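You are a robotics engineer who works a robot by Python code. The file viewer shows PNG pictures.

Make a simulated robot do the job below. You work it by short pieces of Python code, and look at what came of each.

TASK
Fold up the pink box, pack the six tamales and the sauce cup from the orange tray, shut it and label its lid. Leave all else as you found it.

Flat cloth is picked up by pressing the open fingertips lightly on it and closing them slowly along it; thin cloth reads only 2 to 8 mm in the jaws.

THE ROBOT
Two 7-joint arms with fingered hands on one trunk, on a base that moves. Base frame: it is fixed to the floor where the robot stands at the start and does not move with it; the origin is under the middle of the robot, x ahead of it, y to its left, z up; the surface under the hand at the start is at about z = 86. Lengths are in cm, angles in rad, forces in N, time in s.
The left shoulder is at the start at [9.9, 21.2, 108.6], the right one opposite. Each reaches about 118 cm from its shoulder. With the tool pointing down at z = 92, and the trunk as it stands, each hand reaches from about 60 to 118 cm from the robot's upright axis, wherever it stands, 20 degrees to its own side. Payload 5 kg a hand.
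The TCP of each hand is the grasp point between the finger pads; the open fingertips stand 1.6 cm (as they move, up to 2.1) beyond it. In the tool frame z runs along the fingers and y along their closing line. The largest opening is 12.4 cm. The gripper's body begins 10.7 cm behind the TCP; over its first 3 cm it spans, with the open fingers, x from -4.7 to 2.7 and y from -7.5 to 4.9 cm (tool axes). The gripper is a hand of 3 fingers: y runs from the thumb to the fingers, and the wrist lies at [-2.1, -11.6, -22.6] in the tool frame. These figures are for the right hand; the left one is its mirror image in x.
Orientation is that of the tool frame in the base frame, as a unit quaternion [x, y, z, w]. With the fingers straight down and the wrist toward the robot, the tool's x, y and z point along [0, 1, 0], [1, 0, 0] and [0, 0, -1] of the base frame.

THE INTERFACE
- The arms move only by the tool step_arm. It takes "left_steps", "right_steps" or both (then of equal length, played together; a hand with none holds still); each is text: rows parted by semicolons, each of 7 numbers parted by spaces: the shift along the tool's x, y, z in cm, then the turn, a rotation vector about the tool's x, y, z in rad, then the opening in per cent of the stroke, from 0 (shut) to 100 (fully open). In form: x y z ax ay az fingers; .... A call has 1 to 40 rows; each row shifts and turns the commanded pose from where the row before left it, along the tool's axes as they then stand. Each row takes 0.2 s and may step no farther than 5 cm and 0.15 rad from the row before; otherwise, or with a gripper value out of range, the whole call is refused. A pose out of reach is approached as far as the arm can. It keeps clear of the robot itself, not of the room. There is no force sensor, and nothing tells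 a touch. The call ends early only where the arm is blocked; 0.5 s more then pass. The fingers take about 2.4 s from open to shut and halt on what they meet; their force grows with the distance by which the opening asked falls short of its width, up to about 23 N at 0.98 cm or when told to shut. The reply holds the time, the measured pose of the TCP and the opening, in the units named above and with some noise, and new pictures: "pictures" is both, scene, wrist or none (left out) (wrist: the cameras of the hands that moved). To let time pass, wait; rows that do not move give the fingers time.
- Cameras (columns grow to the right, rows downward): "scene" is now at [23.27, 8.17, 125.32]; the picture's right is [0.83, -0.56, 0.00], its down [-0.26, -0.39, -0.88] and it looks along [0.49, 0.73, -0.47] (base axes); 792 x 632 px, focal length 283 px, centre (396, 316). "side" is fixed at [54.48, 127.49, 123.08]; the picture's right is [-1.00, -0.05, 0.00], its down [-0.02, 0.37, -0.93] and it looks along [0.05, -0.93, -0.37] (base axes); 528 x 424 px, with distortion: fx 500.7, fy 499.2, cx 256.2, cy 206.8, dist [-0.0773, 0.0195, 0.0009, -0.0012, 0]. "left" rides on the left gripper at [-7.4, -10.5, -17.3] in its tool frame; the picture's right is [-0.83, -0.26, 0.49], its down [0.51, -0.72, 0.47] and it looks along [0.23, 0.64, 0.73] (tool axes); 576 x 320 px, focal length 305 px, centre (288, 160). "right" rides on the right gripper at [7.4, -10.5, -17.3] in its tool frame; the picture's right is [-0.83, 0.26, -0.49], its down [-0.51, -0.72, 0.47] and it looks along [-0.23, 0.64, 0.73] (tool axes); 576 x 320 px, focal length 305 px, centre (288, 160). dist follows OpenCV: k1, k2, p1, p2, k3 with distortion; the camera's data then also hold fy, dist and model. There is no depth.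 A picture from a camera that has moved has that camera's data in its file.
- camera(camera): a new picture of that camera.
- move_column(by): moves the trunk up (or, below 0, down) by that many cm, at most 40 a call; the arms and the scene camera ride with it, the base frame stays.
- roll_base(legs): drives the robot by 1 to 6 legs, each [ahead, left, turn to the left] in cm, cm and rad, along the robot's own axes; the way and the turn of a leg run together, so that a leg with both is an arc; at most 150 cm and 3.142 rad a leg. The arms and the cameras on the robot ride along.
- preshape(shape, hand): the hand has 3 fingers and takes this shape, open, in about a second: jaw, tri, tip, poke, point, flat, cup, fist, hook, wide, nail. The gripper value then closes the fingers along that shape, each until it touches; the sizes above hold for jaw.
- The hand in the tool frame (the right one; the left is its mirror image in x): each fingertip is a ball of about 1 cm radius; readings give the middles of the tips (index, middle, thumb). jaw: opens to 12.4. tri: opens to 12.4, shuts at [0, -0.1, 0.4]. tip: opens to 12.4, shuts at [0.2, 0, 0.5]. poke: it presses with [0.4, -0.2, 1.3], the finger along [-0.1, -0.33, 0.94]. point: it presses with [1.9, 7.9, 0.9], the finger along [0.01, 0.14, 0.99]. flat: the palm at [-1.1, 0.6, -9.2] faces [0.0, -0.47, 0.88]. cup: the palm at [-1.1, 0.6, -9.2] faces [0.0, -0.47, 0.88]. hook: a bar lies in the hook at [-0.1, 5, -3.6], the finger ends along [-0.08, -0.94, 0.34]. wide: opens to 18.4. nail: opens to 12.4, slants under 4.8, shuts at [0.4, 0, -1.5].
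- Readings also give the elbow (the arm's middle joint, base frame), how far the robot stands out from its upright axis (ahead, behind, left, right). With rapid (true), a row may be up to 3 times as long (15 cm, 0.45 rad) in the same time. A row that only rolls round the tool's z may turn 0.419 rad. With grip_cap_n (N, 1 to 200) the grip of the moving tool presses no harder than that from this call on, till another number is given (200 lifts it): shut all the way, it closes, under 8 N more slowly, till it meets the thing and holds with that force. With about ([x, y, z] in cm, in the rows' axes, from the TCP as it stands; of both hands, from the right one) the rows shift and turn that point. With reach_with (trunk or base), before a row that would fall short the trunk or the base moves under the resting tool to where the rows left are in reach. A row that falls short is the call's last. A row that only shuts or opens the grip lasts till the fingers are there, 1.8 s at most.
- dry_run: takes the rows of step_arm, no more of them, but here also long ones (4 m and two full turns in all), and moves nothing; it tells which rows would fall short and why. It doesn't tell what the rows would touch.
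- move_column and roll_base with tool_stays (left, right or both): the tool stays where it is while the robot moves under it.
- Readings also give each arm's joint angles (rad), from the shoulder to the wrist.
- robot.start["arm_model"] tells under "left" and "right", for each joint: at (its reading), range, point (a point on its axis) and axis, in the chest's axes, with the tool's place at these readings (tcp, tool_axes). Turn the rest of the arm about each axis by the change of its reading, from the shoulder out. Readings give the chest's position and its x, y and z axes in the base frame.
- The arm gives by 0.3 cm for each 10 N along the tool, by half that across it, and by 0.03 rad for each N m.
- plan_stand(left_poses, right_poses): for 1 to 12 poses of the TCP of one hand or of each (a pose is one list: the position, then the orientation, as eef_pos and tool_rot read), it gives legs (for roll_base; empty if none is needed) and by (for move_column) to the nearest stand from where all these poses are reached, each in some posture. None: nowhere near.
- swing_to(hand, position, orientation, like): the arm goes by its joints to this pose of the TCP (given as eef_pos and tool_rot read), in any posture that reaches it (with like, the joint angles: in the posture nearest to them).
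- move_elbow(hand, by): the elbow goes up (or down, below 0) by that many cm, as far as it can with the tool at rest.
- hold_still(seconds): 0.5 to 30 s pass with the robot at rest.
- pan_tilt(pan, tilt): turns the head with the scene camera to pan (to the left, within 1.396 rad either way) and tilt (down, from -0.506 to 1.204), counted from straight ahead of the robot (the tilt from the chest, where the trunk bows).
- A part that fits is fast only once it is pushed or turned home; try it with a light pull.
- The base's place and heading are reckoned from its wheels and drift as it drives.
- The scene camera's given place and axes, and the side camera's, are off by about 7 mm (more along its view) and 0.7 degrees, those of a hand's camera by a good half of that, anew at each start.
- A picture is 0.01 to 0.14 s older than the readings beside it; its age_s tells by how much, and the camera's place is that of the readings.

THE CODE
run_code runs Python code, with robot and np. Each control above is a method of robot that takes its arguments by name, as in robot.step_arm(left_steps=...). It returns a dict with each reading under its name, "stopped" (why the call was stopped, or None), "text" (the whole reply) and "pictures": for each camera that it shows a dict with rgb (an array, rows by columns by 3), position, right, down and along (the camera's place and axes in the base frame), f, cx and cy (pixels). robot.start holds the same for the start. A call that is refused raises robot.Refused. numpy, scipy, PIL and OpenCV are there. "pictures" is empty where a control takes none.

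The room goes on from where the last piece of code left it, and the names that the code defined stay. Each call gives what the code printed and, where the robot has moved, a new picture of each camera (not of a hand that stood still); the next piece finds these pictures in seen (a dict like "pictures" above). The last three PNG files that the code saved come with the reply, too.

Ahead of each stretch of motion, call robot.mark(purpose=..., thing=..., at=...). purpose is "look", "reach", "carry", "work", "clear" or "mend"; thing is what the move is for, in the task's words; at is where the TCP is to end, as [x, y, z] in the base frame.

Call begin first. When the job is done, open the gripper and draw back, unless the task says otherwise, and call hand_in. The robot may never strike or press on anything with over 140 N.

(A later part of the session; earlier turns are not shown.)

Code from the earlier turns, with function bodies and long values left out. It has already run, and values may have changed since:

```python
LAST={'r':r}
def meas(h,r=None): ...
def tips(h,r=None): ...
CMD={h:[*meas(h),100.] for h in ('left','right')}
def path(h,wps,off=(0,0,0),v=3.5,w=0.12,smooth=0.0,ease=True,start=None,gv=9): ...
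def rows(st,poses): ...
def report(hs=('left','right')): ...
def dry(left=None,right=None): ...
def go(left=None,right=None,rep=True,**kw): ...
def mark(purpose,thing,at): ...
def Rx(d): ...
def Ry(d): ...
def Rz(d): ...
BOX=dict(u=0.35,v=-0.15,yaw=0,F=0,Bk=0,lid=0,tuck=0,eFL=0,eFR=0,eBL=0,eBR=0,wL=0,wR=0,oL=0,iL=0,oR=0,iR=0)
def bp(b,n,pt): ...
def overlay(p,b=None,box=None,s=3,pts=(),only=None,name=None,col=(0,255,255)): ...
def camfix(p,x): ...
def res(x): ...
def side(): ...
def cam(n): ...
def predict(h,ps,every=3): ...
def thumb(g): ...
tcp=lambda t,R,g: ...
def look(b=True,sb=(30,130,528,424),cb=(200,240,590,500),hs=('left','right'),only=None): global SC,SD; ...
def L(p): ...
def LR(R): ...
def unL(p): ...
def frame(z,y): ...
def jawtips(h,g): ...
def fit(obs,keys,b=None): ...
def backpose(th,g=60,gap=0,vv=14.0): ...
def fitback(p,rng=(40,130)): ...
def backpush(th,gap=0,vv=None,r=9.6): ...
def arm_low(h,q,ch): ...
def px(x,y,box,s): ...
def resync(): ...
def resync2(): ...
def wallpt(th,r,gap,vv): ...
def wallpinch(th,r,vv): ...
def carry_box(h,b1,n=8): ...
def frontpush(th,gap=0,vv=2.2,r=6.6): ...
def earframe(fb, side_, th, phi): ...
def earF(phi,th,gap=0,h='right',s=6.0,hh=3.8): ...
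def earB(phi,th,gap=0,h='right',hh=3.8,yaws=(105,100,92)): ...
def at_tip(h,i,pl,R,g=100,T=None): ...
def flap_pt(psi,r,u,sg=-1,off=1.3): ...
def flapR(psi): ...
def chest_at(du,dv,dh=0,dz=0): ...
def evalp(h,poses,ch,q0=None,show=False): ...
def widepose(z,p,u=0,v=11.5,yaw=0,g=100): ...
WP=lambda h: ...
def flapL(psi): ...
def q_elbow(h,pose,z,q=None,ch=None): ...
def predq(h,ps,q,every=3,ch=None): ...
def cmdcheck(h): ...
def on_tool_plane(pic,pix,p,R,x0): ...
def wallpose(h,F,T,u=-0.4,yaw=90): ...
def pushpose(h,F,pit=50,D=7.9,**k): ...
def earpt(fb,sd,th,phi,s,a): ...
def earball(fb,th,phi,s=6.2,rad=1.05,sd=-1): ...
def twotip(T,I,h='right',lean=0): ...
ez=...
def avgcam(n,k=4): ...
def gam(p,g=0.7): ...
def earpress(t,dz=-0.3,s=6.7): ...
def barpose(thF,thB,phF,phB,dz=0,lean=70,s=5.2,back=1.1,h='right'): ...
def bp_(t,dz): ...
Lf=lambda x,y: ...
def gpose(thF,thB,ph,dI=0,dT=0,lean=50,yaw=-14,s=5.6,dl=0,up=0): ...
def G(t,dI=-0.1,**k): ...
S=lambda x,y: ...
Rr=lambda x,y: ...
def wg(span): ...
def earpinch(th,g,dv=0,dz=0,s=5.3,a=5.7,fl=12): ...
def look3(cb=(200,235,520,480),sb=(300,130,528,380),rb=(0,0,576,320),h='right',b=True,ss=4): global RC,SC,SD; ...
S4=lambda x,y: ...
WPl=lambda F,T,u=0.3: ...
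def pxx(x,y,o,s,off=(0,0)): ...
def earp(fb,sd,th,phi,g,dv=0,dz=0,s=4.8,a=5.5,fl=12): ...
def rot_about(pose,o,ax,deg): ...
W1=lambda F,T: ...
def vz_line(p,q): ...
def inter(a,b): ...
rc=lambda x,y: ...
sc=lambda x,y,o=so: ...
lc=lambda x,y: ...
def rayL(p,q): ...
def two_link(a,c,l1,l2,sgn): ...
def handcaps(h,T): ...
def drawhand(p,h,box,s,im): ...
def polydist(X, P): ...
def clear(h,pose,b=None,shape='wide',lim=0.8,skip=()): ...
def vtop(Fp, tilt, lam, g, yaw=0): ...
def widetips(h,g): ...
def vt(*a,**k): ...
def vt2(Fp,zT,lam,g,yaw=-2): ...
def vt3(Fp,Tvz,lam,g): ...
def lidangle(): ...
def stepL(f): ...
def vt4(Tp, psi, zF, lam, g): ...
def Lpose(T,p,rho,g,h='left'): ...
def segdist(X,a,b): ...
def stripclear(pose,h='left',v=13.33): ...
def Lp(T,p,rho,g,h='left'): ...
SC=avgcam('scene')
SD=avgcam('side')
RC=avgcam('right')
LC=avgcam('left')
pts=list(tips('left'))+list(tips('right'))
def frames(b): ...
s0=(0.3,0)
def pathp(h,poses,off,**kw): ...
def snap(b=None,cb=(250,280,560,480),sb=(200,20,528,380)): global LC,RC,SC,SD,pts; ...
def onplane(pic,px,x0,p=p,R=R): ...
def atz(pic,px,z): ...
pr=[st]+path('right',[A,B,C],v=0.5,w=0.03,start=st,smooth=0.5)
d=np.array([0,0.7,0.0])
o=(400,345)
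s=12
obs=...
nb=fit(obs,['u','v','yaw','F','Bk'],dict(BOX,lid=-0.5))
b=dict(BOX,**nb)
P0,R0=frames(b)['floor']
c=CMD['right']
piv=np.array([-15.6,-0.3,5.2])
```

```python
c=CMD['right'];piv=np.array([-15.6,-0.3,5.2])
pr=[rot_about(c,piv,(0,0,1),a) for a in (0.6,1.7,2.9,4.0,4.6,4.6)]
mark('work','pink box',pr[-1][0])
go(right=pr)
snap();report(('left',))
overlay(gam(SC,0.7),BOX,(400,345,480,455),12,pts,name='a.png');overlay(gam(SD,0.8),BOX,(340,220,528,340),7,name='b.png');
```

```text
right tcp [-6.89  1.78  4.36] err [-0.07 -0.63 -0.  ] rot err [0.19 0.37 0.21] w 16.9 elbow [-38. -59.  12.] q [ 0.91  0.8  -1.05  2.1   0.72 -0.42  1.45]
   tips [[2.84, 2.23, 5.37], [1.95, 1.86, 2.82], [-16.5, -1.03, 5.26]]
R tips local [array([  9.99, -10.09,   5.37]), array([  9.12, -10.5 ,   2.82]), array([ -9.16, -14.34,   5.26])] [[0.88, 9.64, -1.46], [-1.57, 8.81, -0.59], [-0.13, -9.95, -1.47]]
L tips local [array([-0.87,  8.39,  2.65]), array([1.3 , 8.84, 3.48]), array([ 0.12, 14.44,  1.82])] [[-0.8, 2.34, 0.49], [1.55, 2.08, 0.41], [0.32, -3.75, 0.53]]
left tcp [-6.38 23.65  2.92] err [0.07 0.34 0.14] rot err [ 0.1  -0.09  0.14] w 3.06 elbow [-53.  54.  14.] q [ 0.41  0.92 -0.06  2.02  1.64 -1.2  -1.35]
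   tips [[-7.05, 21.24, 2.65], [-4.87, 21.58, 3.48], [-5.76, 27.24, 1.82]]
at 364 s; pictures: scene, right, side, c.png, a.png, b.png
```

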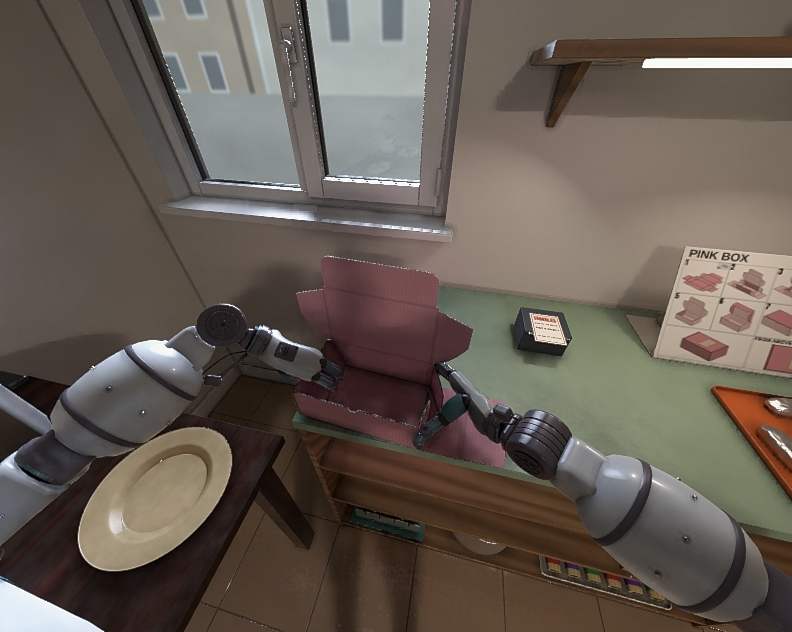

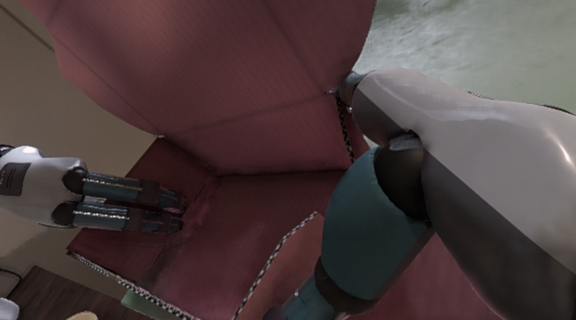

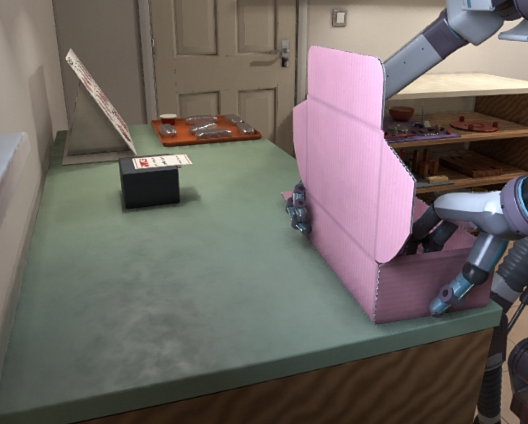

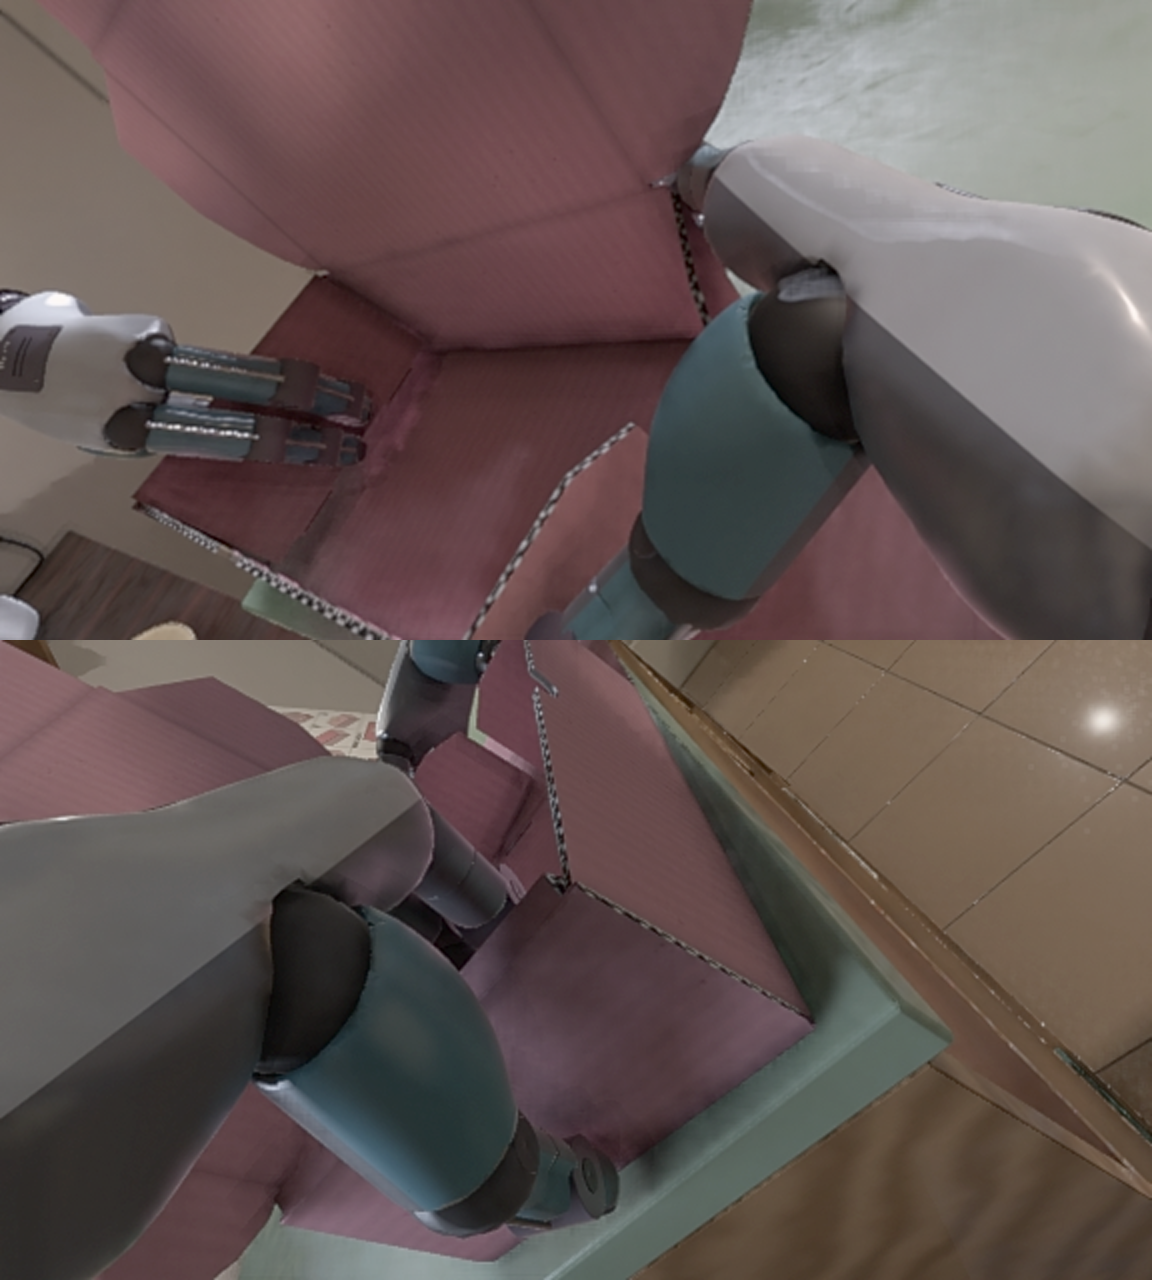

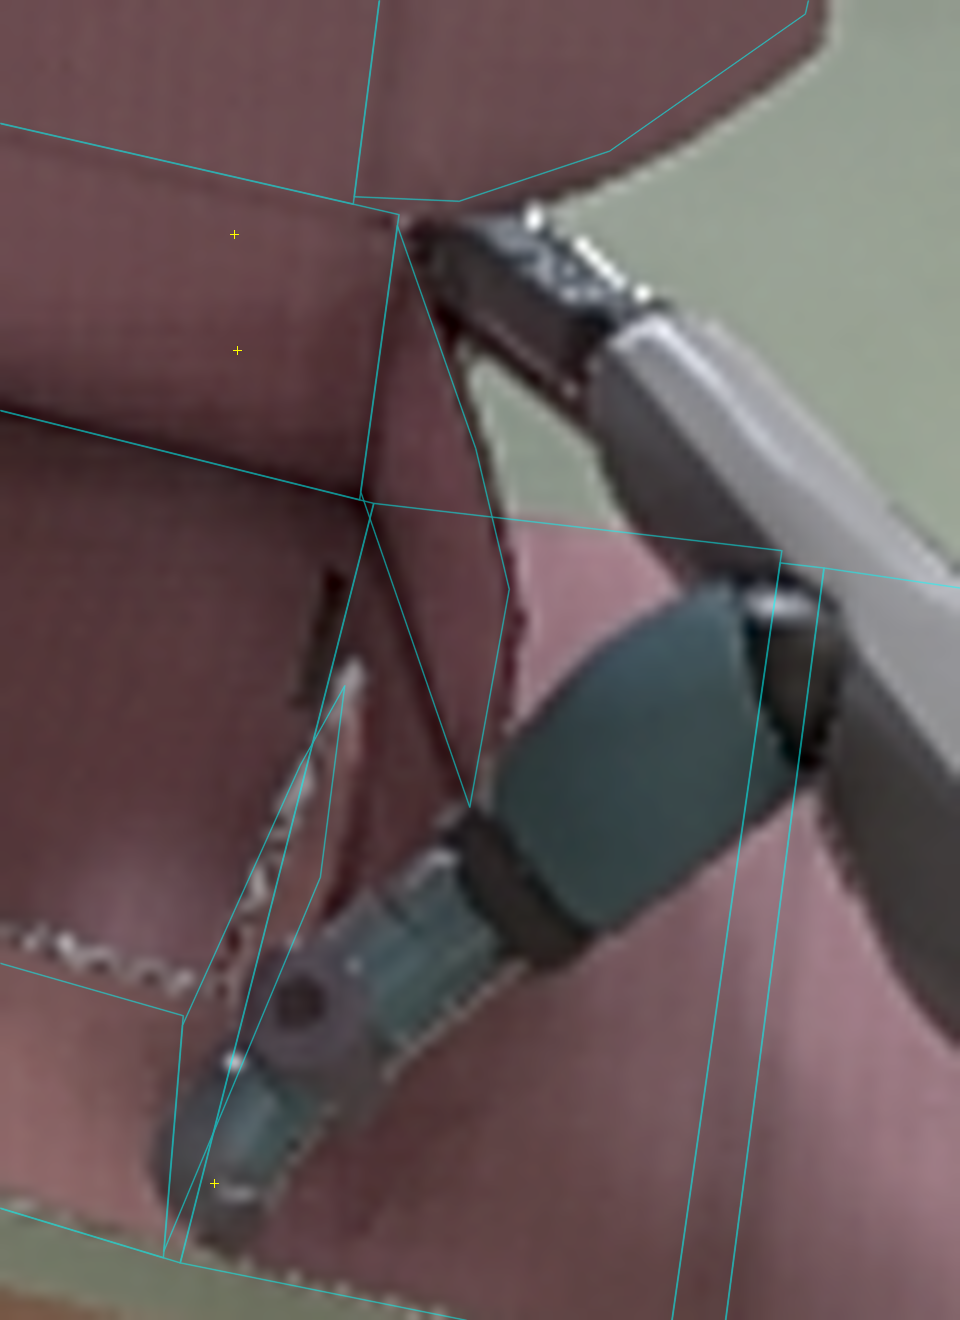

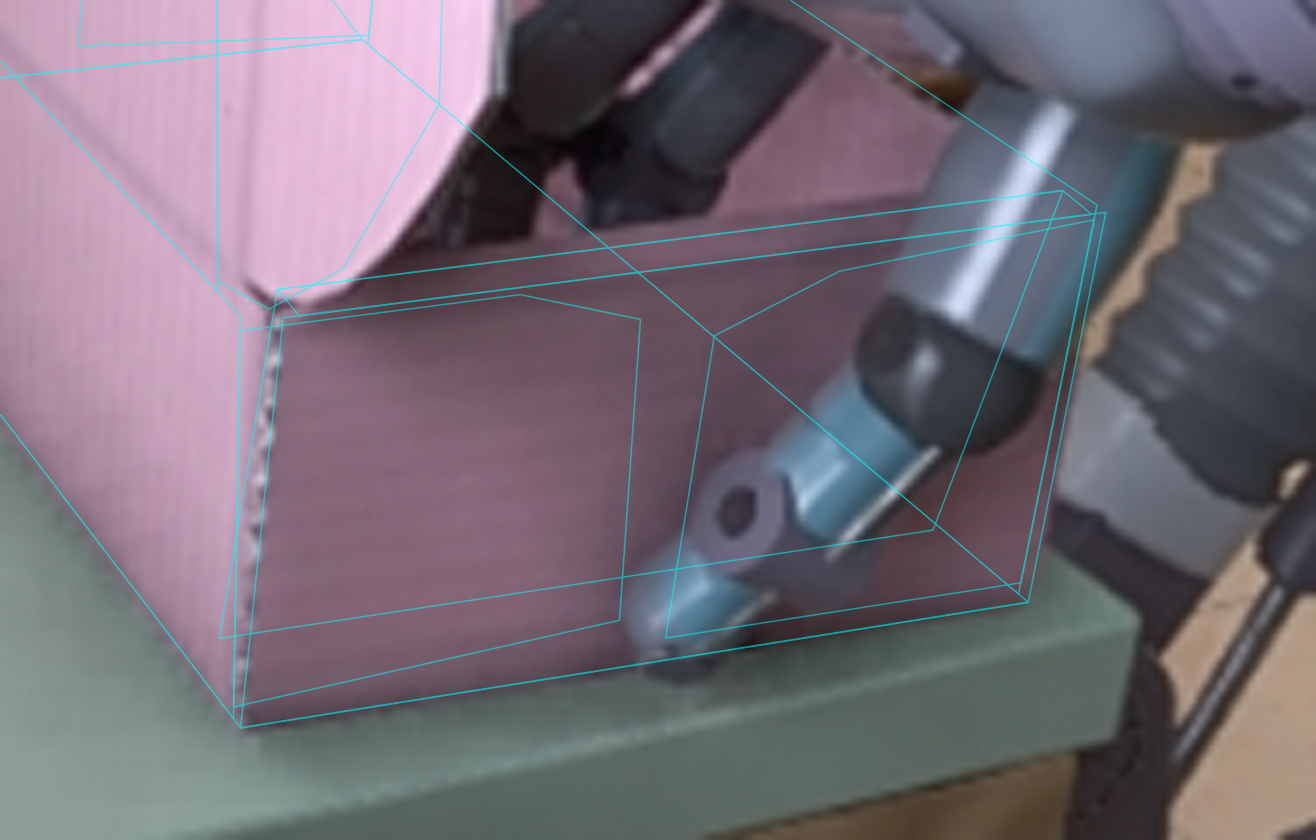

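```python
BOX.update(F=90.5,Bk=90)
c=CMD['left'];Tc=c[0]+c[1]@jawtips('left',25)[2];print('thumb cmd',Tc,unL(Tc))
Tl=unL(Tc)
l1=Lp(Tl+np.array([0,-0.15,0.0]),12,20,12)
pl=pathp('left',[l1],(0,0,0),v=0.3,w=0.03,gv=3.5,ease=False);print(len(pl))
mark('work','inner wall of the pink box',l1[0])
go(left=pl+[pl[-1]]);report(('right',));print(LAST['r']['left_fingertips'])
print([unL(t).round(2) for t in tips('left')])
```

```text
thumb cmd [-6.21 25.82  1.9 ] [-0.26 13.01  1.9 ]
4
left tcp [-6.34 24.57  2.53] err [ 0.22  0.6  -0.1 ] rot err [0.16 0.03 0.39] w 2.25 elbow [-52.  54.  14.] q [ 0.44  0.93 -0.07  1.97  1.7  -1.26 -1.44]
   tips [[-7.14, 23.62, 2.39], [-5.03, 23.27, 3.09], [-5.89, 26.89, 1.83]]
right tcp [-6.81  1.68  4.39] err [ 0.   -0.72  0.03] rot err [0.38 0.35 0.48] w 16.97 elbow [-38. -59.  13.] q [ 0.92  0.81 -1.06  2.1   0.74 -0.41  1.44]
   tips [[3.01, 2.03, 5.42], [1.94, 1.83, 2.78], [-16.43, -1.39, 5.17]]
[[-0.76, 0.99, 0.08], [1.48, 1.22, 0.2], [0.09, -2.45, 0.28]]
[array([-1.08, 10.76,  2.39]), array([ 1.05, 10.52,  3.09]), array([ 0.01, 14.09,  1.83])]
at 366 s; pictures: scene, left, side
```

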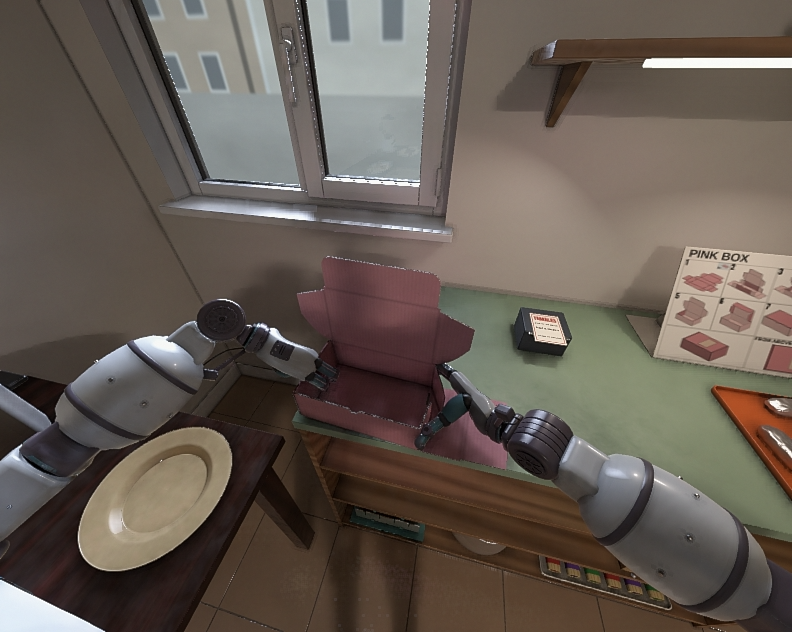

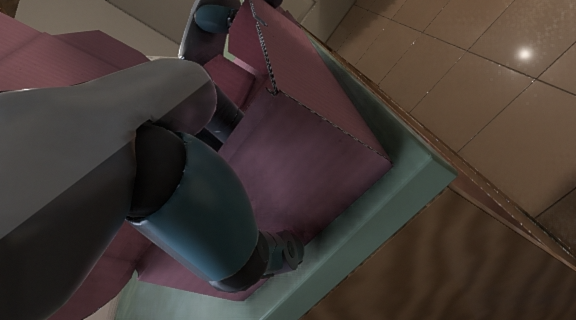

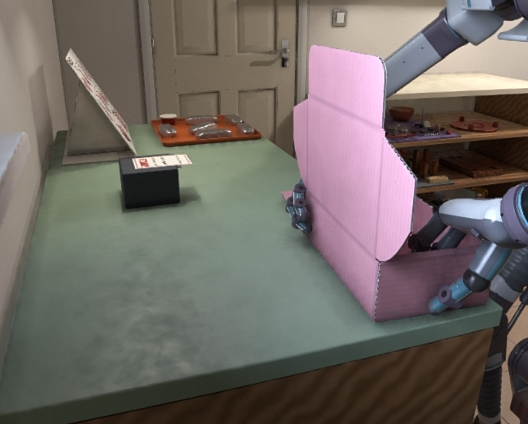

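```python
l1=Lp(Tl+np.array([0,0.3,0.0]),12,20,0)
pl=pathp('left',[l1],(0,0,0),v=0.35,w=0.03,gv=3.5,ease=False);print(len(pl))
mark('work','inner wall of the pink box',l1[0])
go(left=pl+[pl[-1]]);report(('right',));print(LAST['r']['left_fingertips'])
snap()
overlay(gam(RC,0.55),None,(50,110,250,310),6,name='a.png');overlay(gam(SD,0.8),None,(340,190,528,340),7,name='b.png');overlay(gam(LC,0.6),None,(150,20,400,220),6,name='c.png');
```

```text
4
left tcp [-6.41 25.49  2.46] err [ 0.05  0.35 -0.02] rot err [ 0.32 -0.13  0.07] w 1.19 elbow [-52.  54.  14.] q [ 0.43  0.93 -0.06  1.96  1.72 -1.27 -1.46]
   tips [[-7.28, 24.77, 2.13], [-5.12, 24.58, 3.04], [-6.01, 27.24, 1.89]]
right tcp [-6.95  1.9   4.53] err [-0.13 -0.5   0.17] rot err [0.35 0.3  0.75] w 16.96 elbow [-38. -59.  13.] q [ 0.92  0.8  -1.06  2.09  0.74 -0.41  1.44]
   tips [[2.85, 2.3, 5.6], [1.97, 2.09, 3.15], [-16.45, -1.19, 5.41]]
[[-0.9, 0.74, 0.18], [1.45, 0.84, 0.08], [0.09, -1.86, 0.27]]
R tips local [array([ 10.  , -10.01,   5.6 ]), array([  9.13, -10.27,   3.15]), array([ -9.09, -14.49,   5.41])] [[0.86, 9.69, -1.62], [-1.43, 8.89, -0.65], [-0.22, -9.89, -1.65]]
L tips local [array([-1.28, 11.91,  2.13]), array([ 0.89, 11.83,  3.04]), array([-0.14, 14.43,  1.89])] [[-0.9, 0.74, 0.18], [1.45, 0.84, 0.08], [0.09, -1.86, 0.27]]
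at 367 s; pictures: scene, left, side, a.png, b.png, c.png
```

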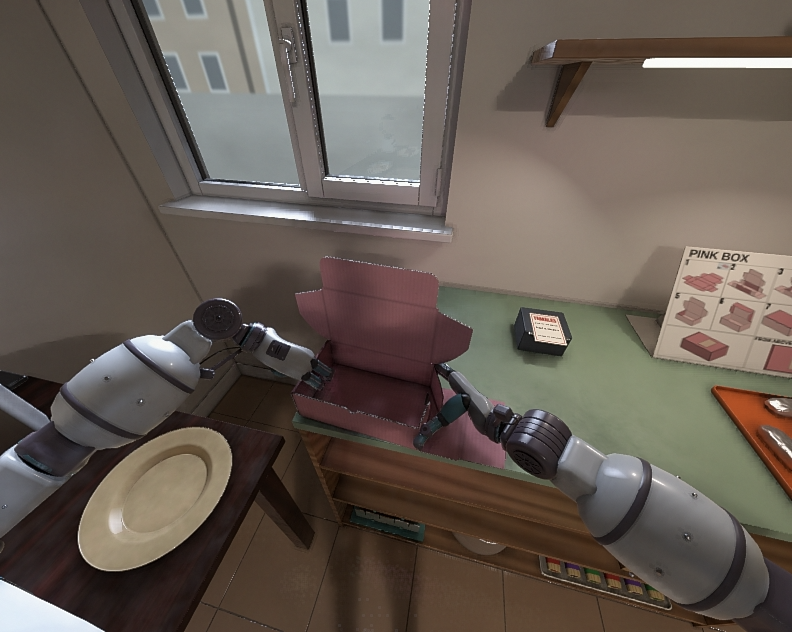

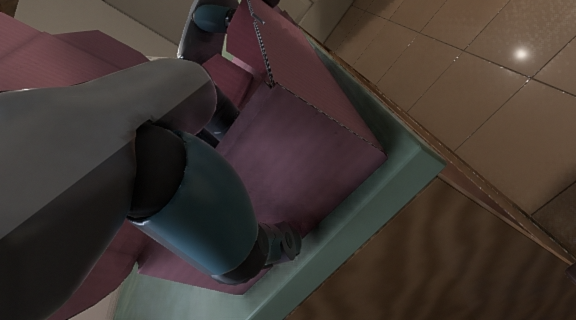

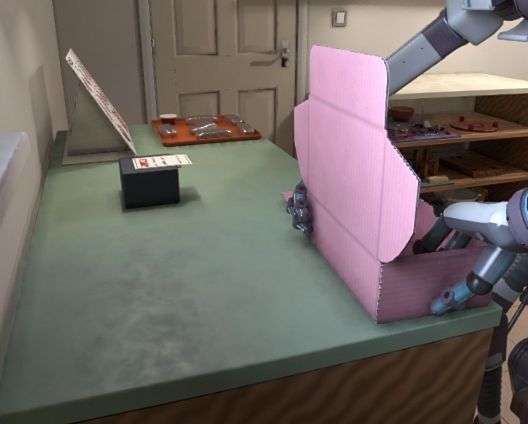

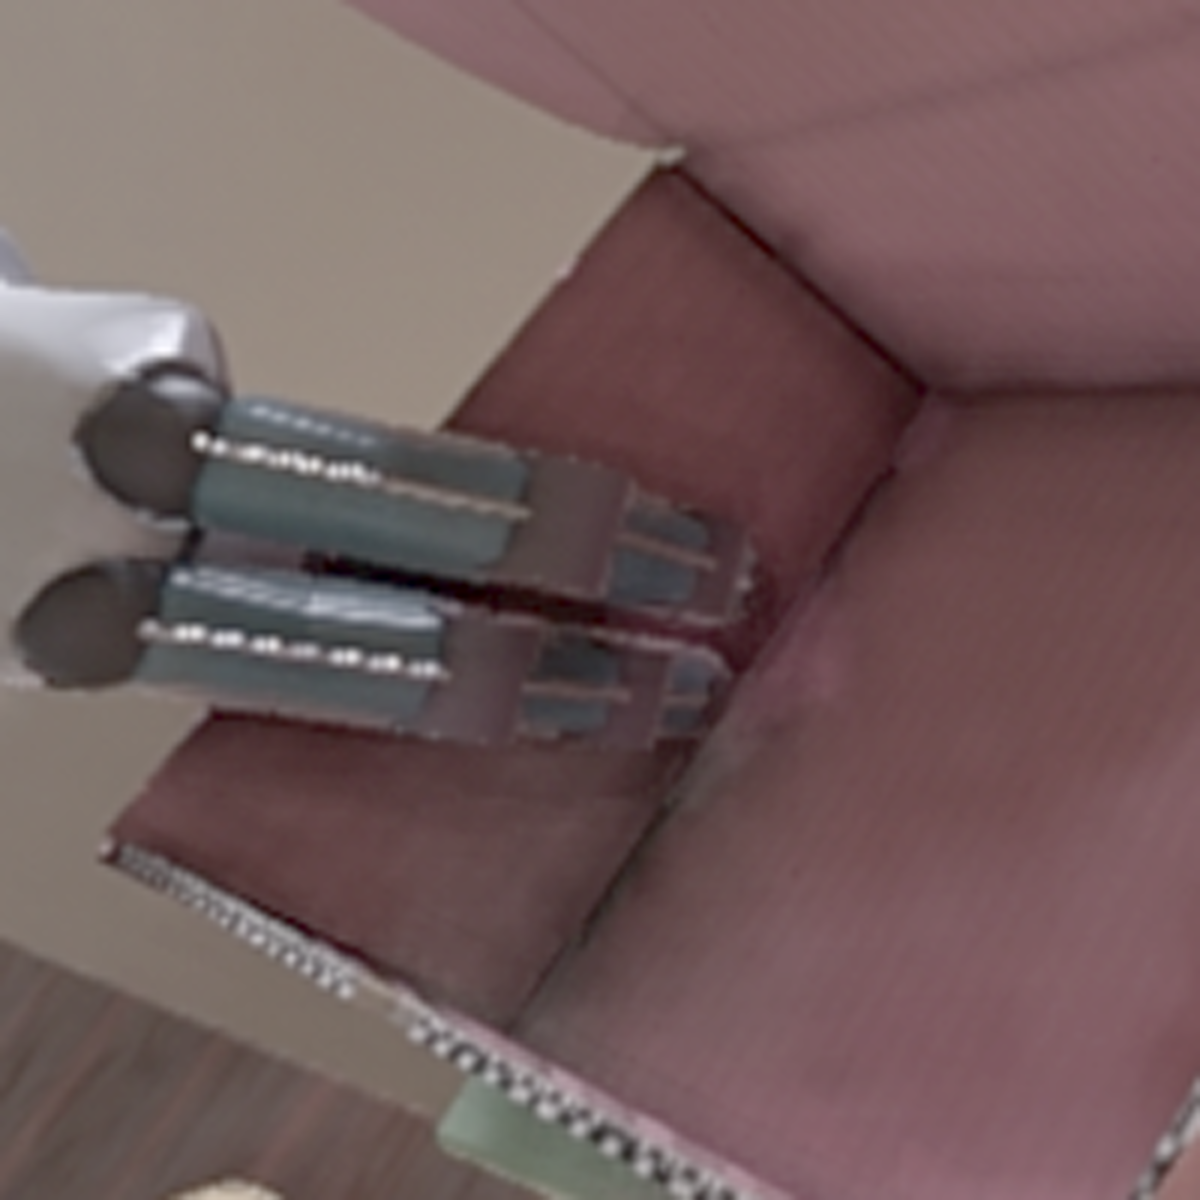

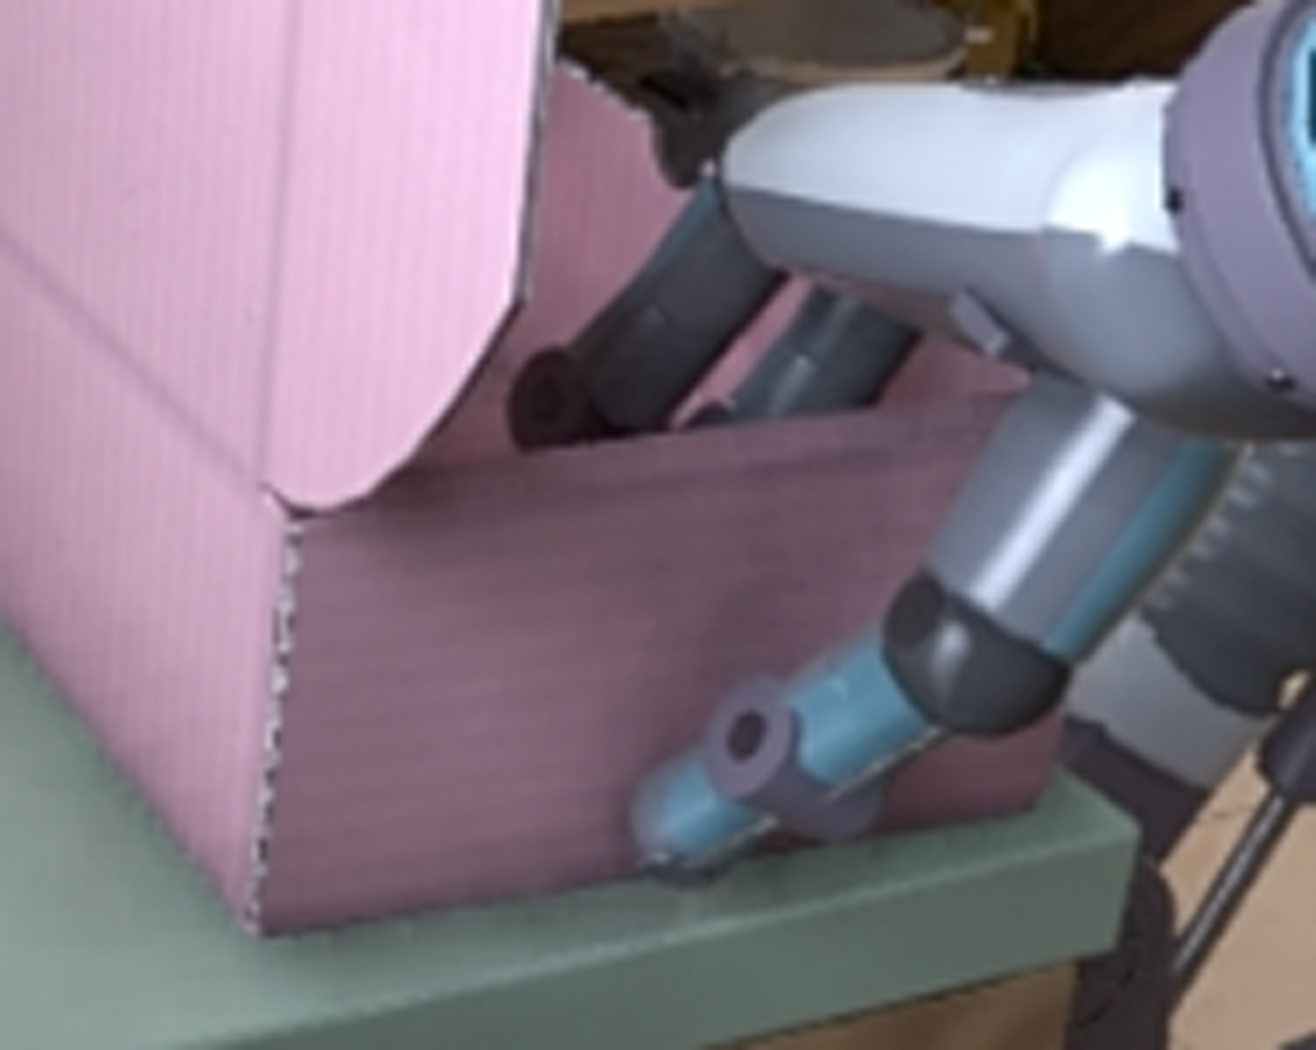

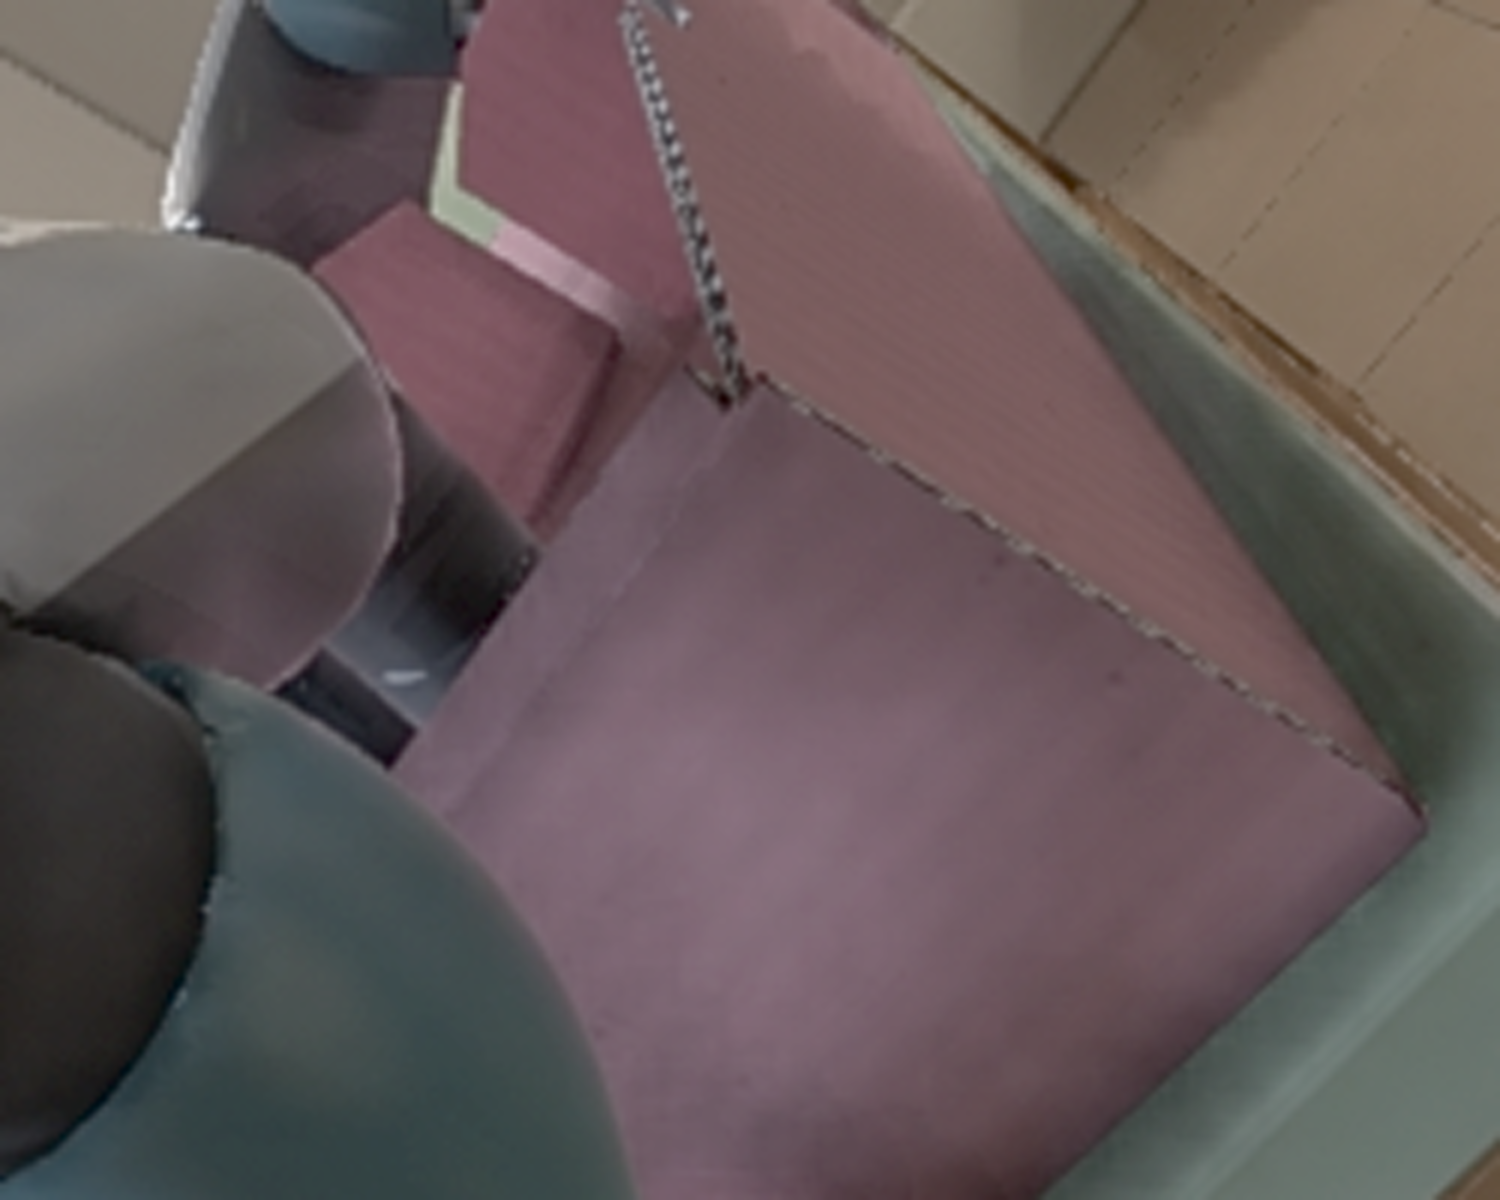

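```python
TL0=Tl+np.array([0,0.3,0.0])
l2=Lp(TL0+np.array([0,0,-0.6]),12,30,0)
pl=pathp('left',[l2],jawtips('left',0)[2],v=0.5,w=0.045);print(len(pl))
mark('work','top of the inner wall of the pink box',l2[0])
go(left=pl+[pl[-1]]);report(('right',))
snap()
overlay(gam(RC,0.55),None,(30,110,230,310),6,name='a.png');overlay(gam(SD,0.8),None,(340,190,528,340),7,name='b.png');overlay(gam(LC,0.6),None,(150,0,400,200),6,name='c.png');
```

```text
6
left tcp [-6.53 25.42  2.24] err [0.02 0.27 0.4 ] rot err [0.28 0.03 0.01] w 1.18 elbow [-56.  53.  13.] q [ 0.31  0.9   0.04  2.01  1.69 -1.17 -1.61]
   tips [[-7.23, 24.69, 1.8], [-5.19, 24.5, 3.03], [-5.91, 27.13, 1.74]]
right tcp [-6.98  1.86  4.51] err [-0.17 -0.54  0.15] rot err [0.29 0.21 0.59] w 16.96 elbow [-38. -59.  13.] q [ 0.92  0.8  -1.06  2.09  0.73 -0.41  1.44]
   tips [[2.81, 2.23, 5.6], [1.94, 2.03, 3.15], [-16.53, -1.01, 5.39]]
R tips local [array([  9.96, -10.08,   5.6 ]), array([  9.1 , -10.34,   3.15]), array([ -9.19, -14.32,   5.39])] [[0.86, 9.69, -1.62], [-1.43, 8.89, -0.65], [-0.12, -9.9, -1.48]]
L tips local [array([-1.22, 11.83,  1.8 ]), array([ 0.83, 11.74,  3.03]), array([-0.02, 14.33,  1.74])] [[-0.79, 0.73, 0.21], [1.6, 0.82, 0.18], [0.21, -1.85, 0.33]]
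at 369 s; pictures: scene, left, side, a.png, b.png, c.png
```

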